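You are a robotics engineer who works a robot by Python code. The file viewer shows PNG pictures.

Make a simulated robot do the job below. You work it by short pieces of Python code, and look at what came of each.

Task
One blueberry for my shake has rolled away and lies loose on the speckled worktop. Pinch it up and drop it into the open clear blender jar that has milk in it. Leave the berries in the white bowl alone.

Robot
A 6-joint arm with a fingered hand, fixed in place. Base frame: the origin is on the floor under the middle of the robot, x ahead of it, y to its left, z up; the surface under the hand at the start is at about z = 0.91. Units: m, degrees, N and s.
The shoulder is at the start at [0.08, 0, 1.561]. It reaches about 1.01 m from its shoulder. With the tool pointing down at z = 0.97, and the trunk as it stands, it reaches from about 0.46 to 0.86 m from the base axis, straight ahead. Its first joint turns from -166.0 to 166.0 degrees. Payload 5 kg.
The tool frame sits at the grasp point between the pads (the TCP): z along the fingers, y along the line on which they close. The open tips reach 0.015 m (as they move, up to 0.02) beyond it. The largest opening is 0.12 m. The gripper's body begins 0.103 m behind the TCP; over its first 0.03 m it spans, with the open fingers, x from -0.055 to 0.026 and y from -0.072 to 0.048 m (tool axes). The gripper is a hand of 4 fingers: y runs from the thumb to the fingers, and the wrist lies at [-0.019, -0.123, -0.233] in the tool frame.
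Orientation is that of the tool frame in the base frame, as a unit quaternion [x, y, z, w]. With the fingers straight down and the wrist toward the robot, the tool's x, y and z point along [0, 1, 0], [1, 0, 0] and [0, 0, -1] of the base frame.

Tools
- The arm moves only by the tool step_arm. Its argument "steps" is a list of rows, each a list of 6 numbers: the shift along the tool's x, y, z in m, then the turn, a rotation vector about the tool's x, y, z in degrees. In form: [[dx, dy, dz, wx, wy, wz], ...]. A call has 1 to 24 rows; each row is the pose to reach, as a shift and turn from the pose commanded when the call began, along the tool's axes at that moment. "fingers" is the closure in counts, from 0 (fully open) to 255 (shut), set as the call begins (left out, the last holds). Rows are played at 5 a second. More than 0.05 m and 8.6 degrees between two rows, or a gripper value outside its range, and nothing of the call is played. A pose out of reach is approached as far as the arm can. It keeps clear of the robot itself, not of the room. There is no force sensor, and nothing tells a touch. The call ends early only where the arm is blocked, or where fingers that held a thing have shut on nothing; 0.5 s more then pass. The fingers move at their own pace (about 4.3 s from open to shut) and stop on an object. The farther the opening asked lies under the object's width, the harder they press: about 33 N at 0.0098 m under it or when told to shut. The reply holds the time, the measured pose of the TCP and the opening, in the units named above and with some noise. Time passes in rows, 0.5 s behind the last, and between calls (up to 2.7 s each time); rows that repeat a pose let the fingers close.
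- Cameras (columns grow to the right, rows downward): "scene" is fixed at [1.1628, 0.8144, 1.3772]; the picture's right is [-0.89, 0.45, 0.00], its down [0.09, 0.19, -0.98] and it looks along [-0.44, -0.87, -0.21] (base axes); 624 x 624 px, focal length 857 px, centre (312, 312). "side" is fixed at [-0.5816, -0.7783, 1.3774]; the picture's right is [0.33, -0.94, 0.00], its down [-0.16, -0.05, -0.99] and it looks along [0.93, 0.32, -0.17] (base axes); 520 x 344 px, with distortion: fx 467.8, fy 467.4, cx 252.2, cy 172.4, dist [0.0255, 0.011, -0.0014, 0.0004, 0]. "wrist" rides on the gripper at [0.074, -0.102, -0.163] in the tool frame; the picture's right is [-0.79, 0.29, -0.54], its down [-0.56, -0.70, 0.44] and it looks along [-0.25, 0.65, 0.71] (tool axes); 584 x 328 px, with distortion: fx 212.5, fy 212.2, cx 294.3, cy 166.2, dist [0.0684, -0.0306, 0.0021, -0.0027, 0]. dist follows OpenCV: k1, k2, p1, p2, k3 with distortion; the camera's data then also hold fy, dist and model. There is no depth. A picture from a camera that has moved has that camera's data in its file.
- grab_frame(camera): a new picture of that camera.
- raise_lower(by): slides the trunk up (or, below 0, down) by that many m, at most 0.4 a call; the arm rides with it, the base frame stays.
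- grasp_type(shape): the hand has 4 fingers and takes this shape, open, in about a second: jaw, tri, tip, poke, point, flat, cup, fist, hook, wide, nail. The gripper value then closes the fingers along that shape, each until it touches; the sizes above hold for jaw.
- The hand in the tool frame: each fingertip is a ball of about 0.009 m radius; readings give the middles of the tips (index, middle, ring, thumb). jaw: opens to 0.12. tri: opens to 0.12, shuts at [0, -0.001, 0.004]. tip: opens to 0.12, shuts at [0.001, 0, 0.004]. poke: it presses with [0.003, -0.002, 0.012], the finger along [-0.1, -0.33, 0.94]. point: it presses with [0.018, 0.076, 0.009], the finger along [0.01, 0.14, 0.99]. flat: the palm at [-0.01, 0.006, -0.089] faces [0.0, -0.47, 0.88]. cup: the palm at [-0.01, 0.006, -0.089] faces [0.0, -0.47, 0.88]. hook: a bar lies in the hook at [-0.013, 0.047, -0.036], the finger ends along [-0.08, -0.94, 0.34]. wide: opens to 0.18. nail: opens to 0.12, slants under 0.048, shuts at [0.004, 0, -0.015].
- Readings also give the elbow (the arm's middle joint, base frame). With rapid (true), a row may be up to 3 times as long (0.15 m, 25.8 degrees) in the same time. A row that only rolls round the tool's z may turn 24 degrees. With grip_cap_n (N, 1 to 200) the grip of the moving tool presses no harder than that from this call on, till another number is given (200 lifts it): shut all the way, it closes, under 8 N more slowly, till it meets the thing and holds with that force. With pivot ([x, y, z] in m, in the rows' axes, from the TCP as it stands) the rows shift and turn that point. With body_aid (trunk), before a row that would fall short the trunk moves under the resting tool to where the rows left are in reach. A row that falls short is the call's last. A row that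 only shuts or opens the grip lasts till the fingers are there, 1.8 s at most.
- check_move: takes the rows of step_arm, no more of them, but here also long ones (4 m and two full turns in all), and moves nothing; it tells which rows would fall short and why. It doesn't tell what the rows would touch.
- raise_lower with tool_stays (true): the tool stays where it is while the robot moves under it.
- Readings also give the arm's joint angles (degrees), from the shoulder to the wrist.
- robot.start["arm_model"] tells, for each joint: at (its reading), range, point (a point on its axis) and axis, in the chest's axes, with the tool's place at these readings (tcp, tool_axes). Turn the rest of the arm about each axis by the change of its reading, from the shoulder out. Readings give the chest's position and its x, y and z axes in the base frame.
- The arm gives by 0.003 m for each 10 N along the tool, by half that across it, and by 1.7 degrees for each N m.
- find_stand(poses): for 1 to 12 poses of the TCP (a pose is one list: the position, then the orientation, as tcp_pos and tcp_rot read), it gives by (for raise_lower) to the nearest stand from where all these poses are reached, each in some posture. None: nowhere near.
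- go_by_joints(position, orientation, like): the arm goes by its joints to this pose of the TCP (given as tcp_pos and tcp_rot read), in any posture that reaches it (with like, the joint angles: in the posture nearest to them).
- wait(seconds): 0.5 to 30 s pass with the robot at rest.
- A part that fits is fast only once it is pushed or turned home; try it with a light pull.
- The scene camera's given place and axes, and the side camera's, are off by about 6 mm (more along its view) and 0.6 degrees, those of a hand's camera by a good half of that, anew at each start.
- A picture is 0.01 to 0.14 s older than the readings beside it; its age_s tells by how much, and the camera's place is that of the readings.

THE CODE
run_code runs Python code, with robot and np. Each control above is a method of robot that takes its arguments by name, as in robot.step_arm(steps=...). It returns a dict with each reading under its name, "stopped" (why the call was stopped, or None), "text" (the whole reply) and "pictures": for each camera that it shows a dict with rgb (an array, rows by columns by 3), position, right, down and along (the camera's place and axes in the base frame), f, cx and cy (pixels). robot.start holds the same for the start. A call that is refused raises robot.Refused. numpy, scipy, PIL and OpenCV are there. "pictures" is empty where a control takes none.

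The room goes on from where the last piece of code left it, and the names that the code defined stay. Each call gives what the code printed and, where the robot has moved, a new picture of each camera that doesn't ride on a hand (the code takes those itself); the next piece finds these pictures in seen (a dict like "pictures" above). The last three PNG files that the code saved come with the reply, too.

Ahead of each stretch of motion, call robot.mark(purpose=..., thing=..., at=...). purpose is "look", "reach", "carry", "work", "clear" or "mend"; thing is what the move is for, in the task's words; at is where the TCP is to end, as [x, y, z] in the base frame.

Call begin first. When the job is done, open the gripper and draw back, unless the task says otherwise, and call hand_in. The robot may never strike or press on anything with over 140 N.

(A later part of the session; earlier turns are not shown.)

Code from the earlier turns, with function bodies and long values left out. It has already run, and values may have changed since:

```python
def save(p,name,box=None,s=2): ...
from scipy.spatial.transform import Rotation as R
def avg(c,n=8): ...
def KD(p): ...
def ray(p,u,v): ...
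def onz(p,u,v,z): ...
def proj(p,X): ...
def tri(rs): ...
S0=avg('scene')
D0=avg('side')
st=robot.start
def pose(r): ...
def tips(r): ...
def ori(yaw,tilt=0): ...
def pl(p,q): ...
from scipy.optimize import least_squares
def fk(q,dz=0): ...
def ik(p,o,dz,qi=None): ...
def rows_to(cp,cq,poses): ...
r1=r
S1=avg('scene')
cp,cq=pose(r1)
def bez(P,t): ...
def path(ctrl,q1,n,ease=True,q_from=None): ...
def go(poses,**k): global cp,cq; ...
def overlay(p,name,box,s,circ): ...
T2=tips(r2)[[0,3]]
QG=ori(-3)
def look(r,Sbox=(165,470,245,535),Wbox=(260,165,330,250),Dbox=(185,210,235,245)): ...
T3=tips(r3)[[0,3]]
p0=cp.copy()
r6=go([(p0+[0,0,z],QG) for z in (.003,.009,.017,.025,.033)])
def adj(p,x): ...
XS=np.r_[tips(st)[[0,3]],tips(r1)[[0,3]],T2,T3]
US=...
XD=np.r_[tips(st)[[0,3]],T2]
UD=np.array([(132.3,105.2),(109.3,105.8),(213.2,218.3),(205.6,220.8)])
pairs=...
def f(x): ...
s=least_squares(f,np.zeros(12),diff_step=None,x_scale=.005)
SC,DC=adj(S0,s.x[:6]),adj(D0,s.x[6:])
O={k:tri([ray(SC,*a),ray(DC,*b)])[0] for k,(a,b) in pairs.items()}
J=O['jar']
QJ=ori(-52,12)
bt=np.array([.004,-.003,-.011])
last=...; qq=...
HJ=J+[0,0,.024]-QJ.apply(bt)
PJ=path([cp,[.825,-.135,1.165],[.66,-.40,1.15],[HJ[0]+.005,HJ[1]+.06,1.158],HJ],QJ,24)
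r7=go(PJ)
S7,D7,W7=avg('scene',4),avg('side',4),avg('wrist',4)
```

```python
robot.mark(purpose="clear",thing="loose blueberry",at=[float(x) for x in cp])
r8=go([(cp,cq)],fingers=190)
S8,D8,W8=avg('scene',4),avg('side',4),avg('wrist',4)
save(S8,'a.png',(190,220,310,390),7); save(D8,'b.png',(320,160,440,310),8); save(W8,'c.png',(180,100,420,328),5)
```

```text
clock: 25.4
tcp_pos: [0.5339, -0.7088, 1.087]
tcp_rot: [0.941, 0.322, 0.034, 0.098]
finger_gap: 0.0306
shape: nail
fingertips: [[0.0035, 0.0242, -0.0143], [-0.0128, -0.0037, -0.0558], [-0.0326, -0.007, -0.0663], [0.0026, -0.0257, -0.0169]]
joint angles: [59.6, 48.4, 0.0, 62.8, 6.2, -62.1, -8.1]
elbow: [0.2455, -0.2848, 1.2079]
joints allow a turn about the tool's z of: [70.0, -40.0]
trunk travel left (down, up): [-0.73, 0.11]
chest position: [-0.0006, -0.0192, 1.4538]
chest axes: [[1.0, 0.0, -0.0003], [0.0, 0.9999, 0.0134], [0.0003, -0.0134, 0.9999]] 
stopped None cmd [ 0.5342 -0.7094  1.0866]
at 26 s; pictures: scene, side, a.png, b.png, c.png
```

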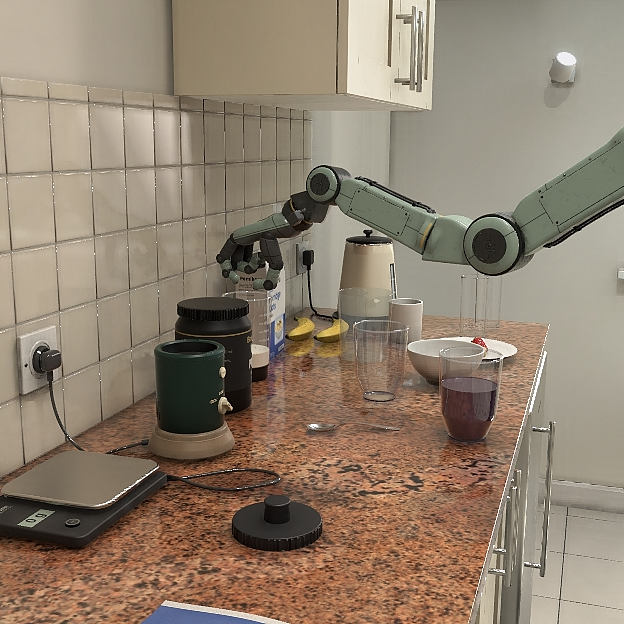

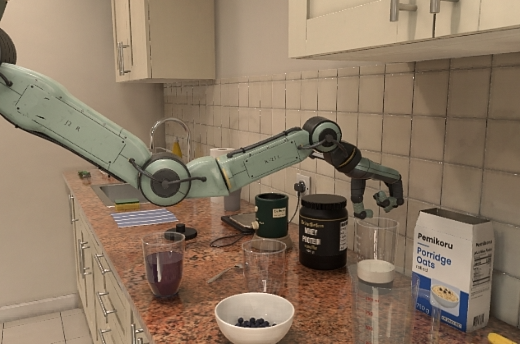

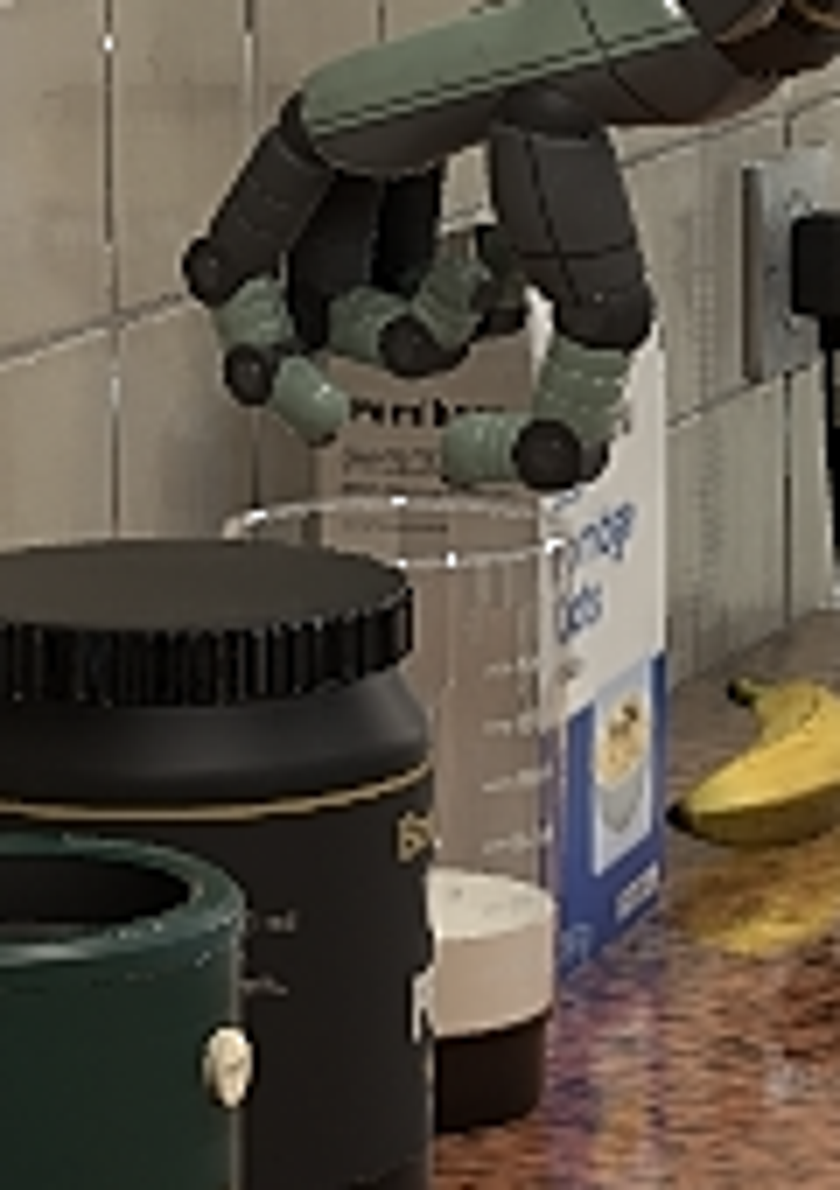

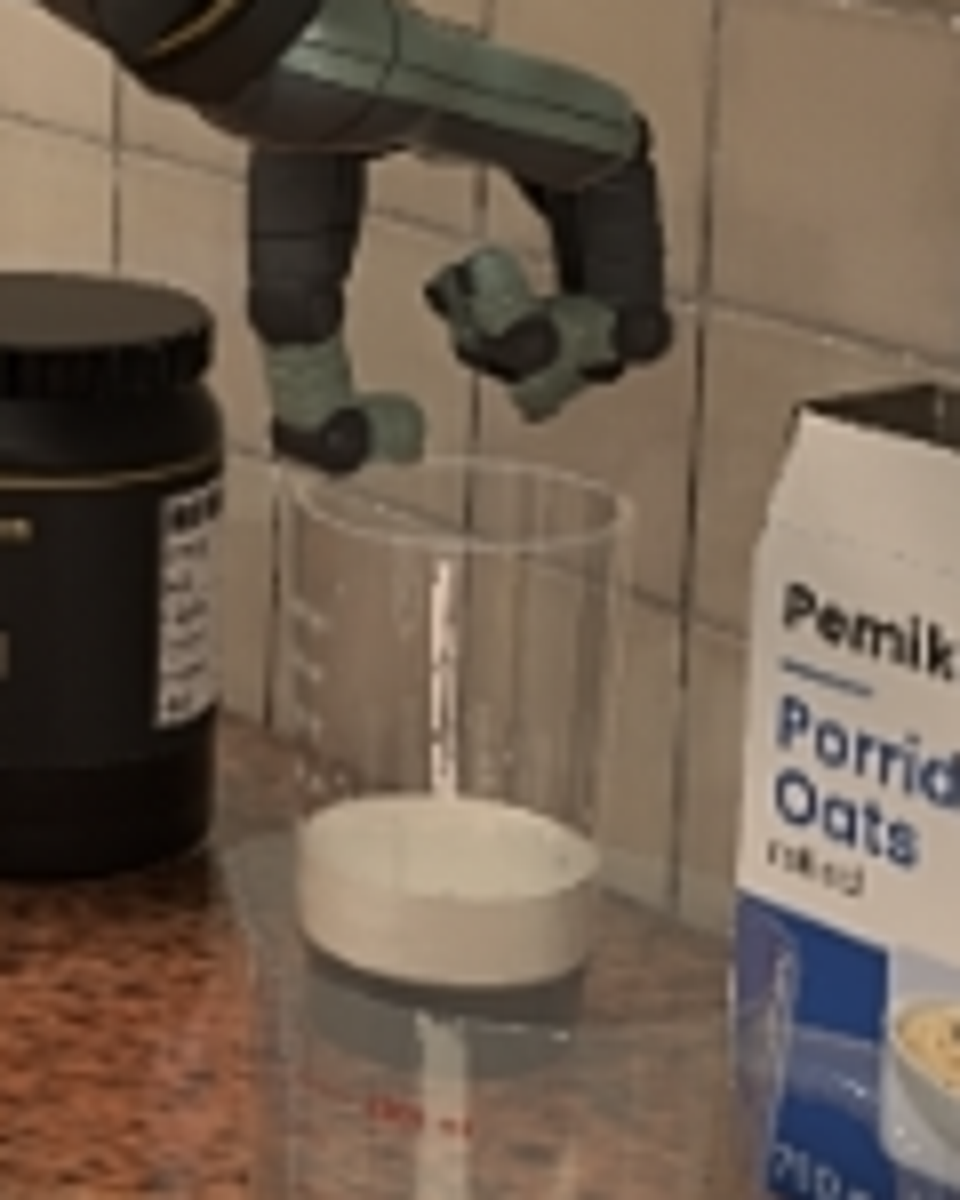

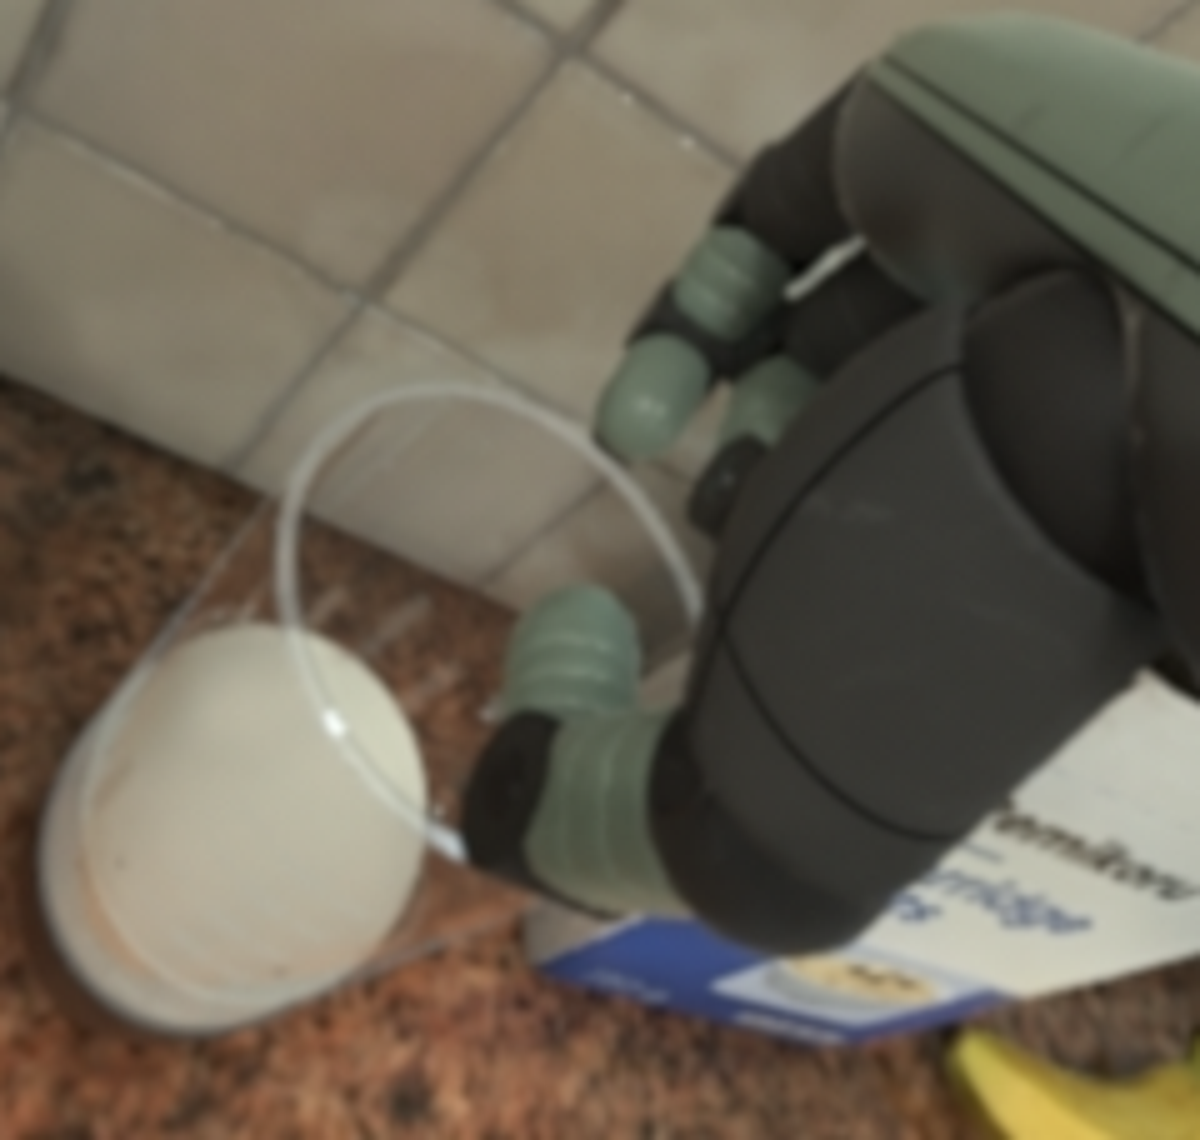

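```python
E=np.array([.60,-.47,1.165]); QE=ori(-42,14)
ctrl=[cp.copy(),cp+[0,.005,.06],[.54,-.62,1.15],E]
dense=path(ctrl,QE,200,ease=False)
ss=[.04,.11,.2,.3,.41,.52,.63,.73,.82,.89,.945,.98,1.]
PE=[dense[int(round(s*200))-1] for s in ss]
qq=np.array(r8['joint angles'])
for p,o in PE:
    qq,e=ik(p,o,-.11,qq); pts=fk(qq,-.11)[2]; print(p.round(3),pts[3].round(3),pts[5].round(3))
    assert pts[3][2]>1.125 and pts[5][2]<1.375
robot.mark(purpose="clear",thing="blender jar",at=[float(x) for x in E])
r9=go(PE,fingers=0)
S9,D9,W9=avg('scene'),avg('side'),avg('wrist',4)
save(D9,'a.png',s=3); save(W9,'b.png',s=2.5)
df=np.abs(S9['rgb'].astype(int)-S1['rgb'].astype(int)); save(np.clip(df*3,0,255).astype(np.uint8),'c.png',s=2)
```

```text
[ 0.534 -0.707  1.098] [ 0.249 -0.297  1.226] [ 0.414 -0.587  1.3  ]
[ 0.535 -0.699  1.115] [ 0.249 -0.294  1.223] [ 0.413 -0.579  1.316]
[ 0.538 -0.679  1.13 ] [ 0.25  -0.285  1.213] [ 0.414 -0.561  1.331]
[ 0.543 -0.654  1.14 ] [ 0.251 -0.273  1.199] [ 0.416 -0.538  1.341]
[ 0.549 -0.625  1.147] [ 0.253 -0.259  1.186] [ 0.42  -0.51   1.347]
[ 0.557 -0.595  1.152] [ 0.255 -0.245  1.174] [ 0.425 -0.483  1.351]
[ 0.566 -0.566  1.155] [ 0.258 -0.23   1.164] [ 0.431 -0.456  1.354]
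[ 0.574 -0.54   1.158] [ 0.261 -0.218  1.156] [ 0.437 -0.432  1.356]
[ 0.582 -0.517  1.16 ] [ 0.264 -0.207  1.149] [ 0.443 -0.41   1.358]
[ 0.589 -0.498  1.162] [ 0.266 -0.198  1.145] [ 0.448 -0.393  1.359]
[ 0.594 -0.484  1.164] [ 0.268 -0.191  1.142] [ 0.452 -0.38   1.36 ]
[ 0.598 -0.475  1.164] [ 0.27  -0.187  1.14 ] [ 0.455 -0.372  1.361]
[ 0.6   -0.47   1.165] [ 0.27  -0.185  1.139] [ 0.456 -0.367  1.361]
clock: 30.1
tcp_pos: [0.5997, -0.4685, 1.1636]
tcp_rot: [0.907, 0.403, 0.051, 0.11]
finger_gap: 0.1136
shape: nail
fingertips: [[-0.0004, 0.0679, 0.0028], [-0.012, -0.0051, -0.0563], [-0.0326, -0.007, -0.0663], [-0.0007, -0.0701, 0.002]]
joint angles: [43.0, 34.1, 0.0, 104.4, 0.4, -87.1, -0.8]
elbow: [0.2699, -0.1777, 1.1372]
joints allow a turn about the tool's z of: [90.0, -110.0]
trunk travel left (down, up): [-0.73, 0.11]
chest position: [0.0012, -0.017, 1.4535]
chest axes: [[1.0, 0.0, -0.0004], [0.0, 0.9999, 0.0112], [0.0004, -0.0112, 0.9999]] 
stopped None cmd [ 0.6   -0.47   1.165]
at 32 s; pictures: scene, side, a.png, b.png, c.png
```

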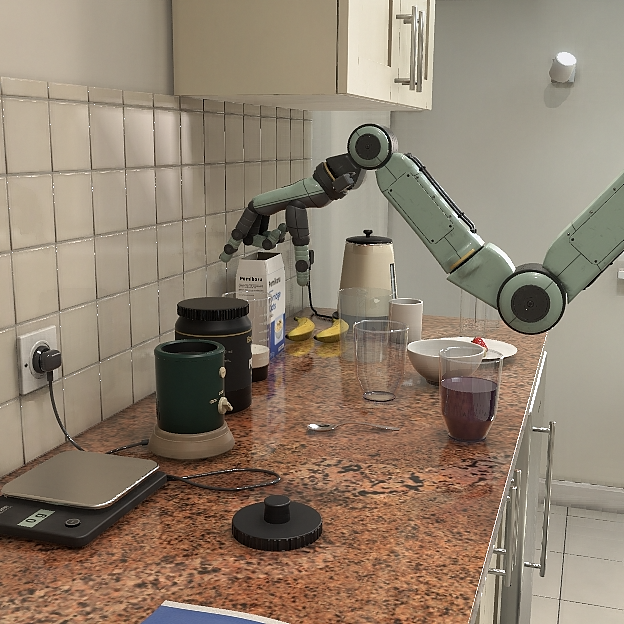

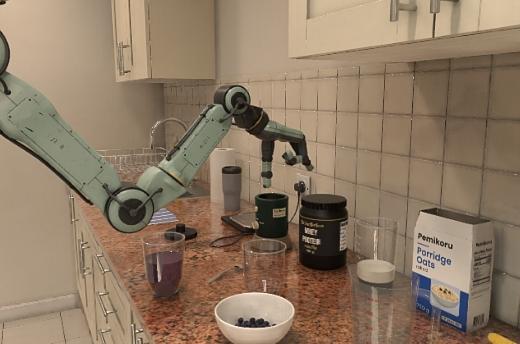

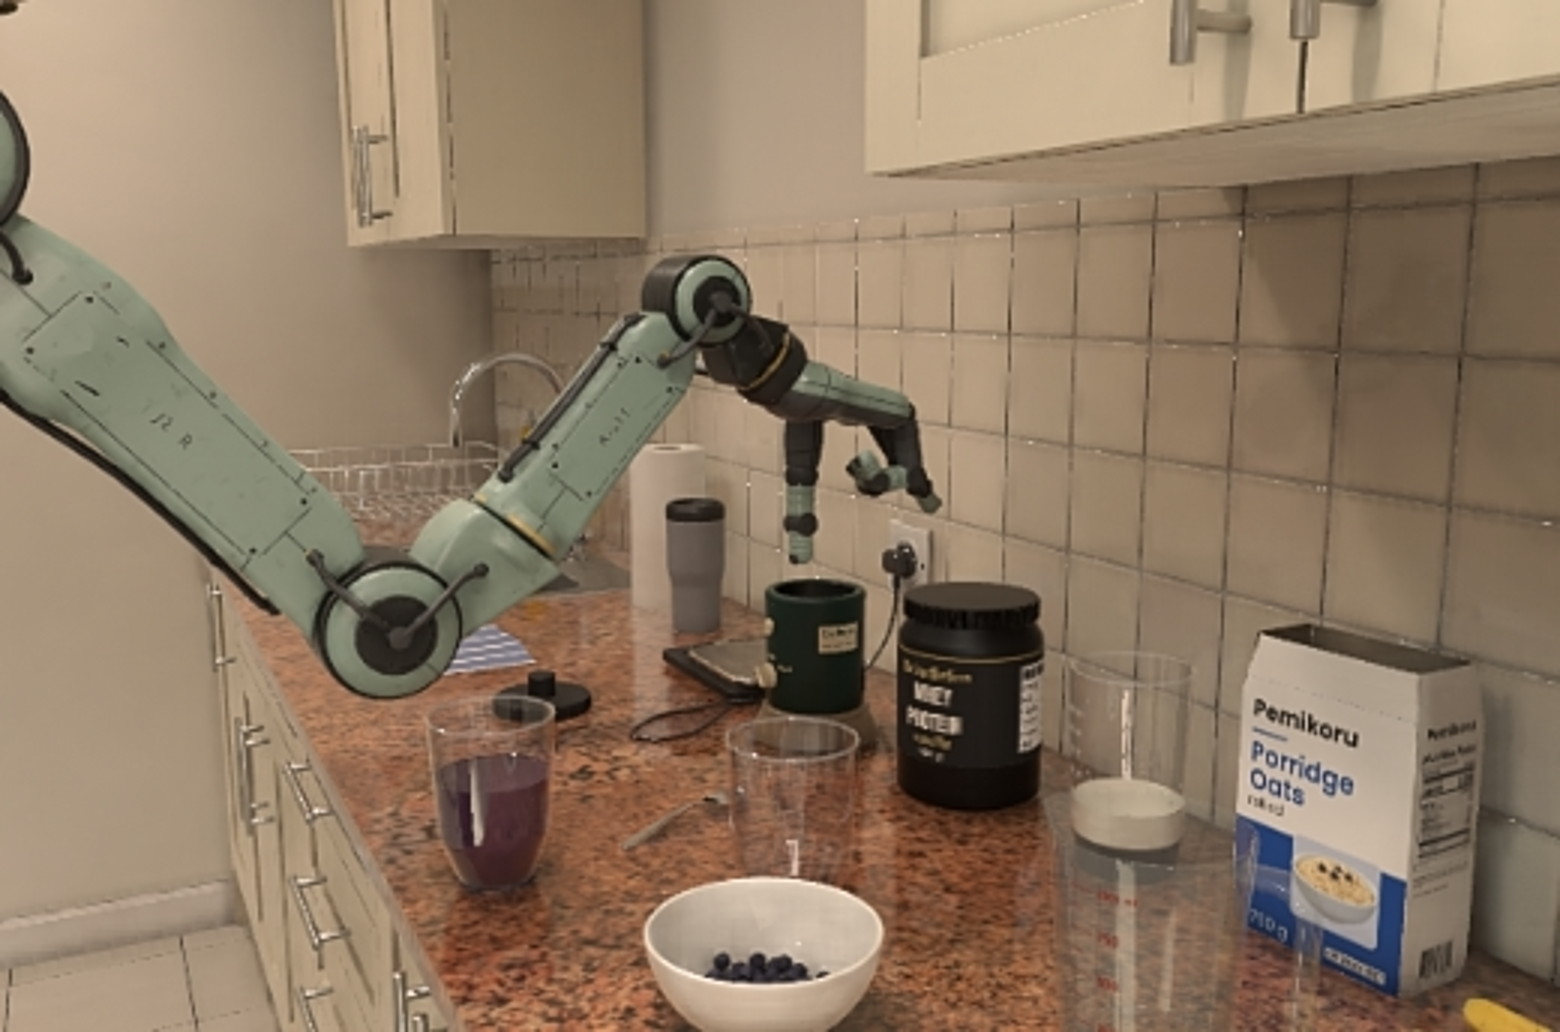

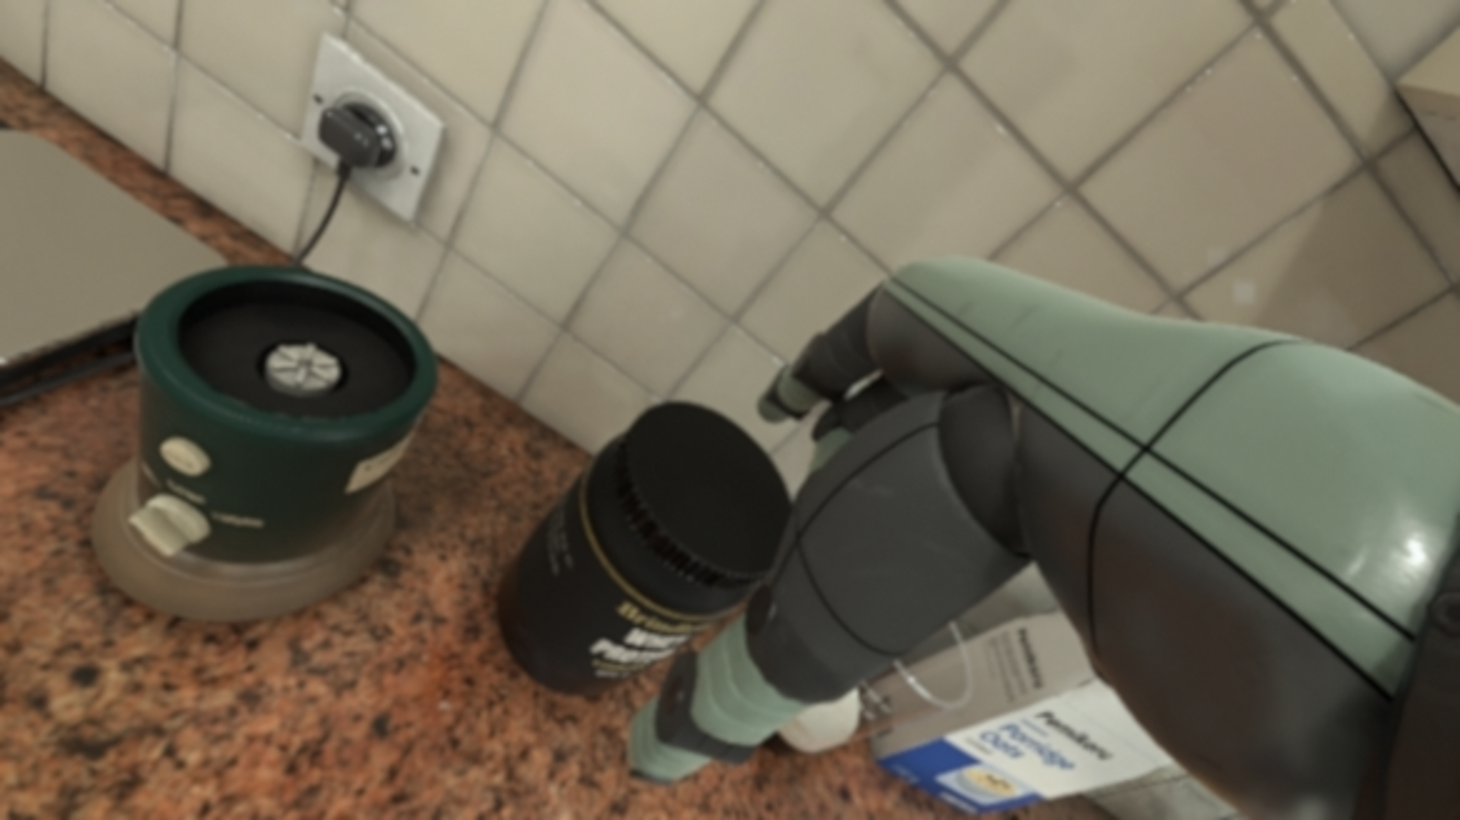

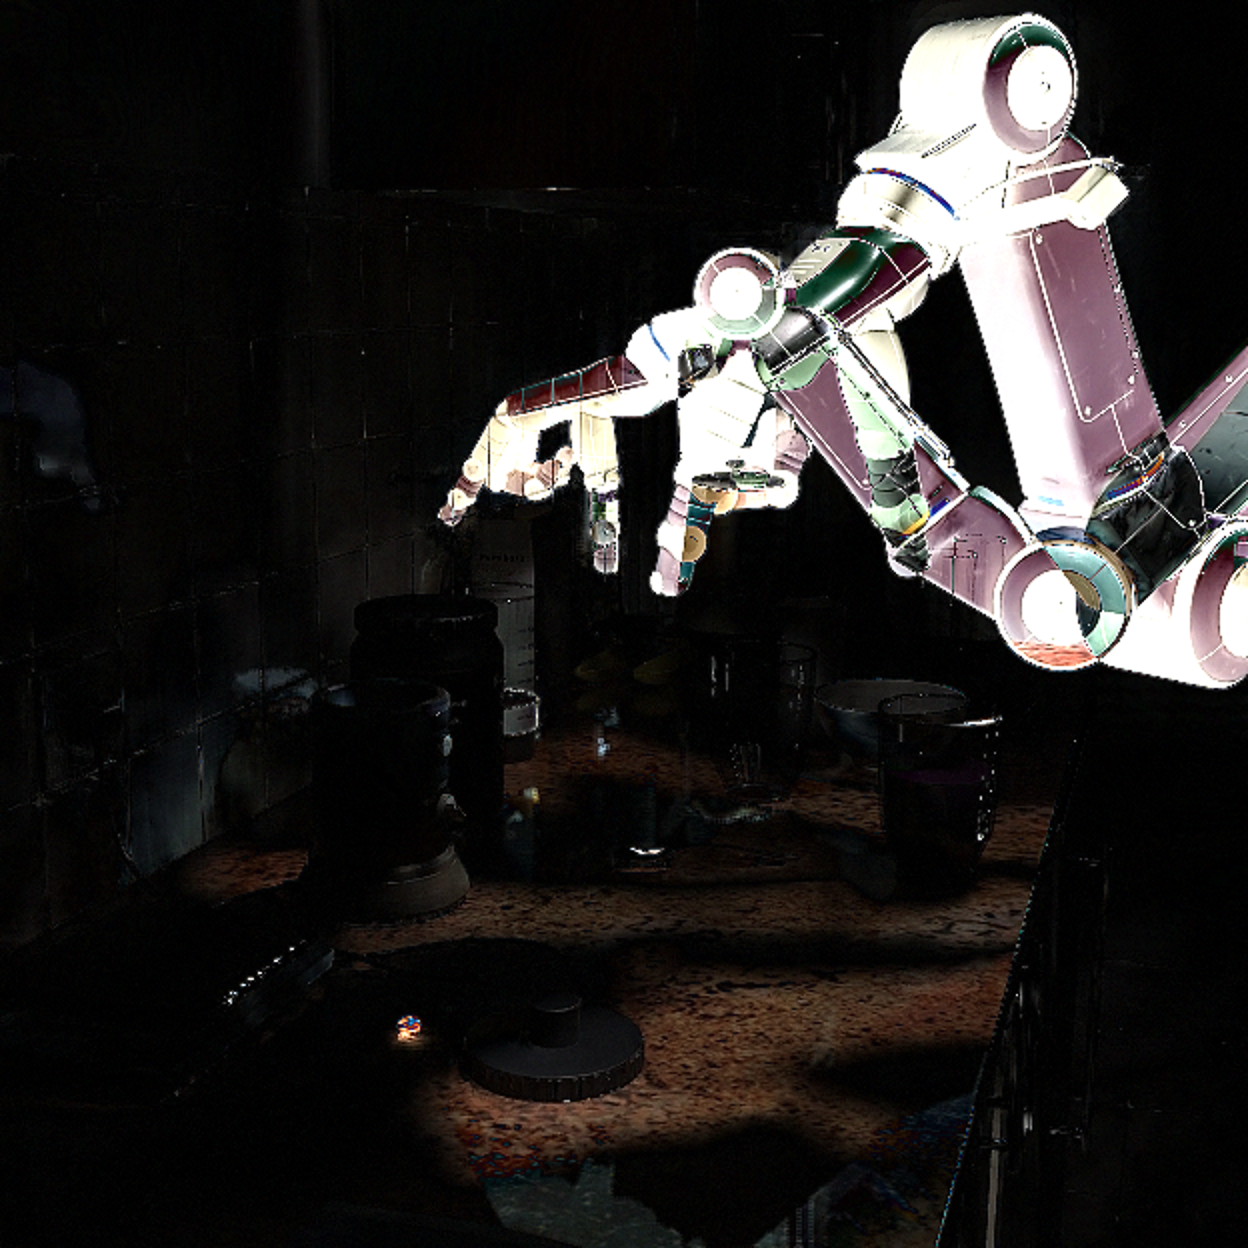

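Request:
hand_in()

```text
Handed in.
```

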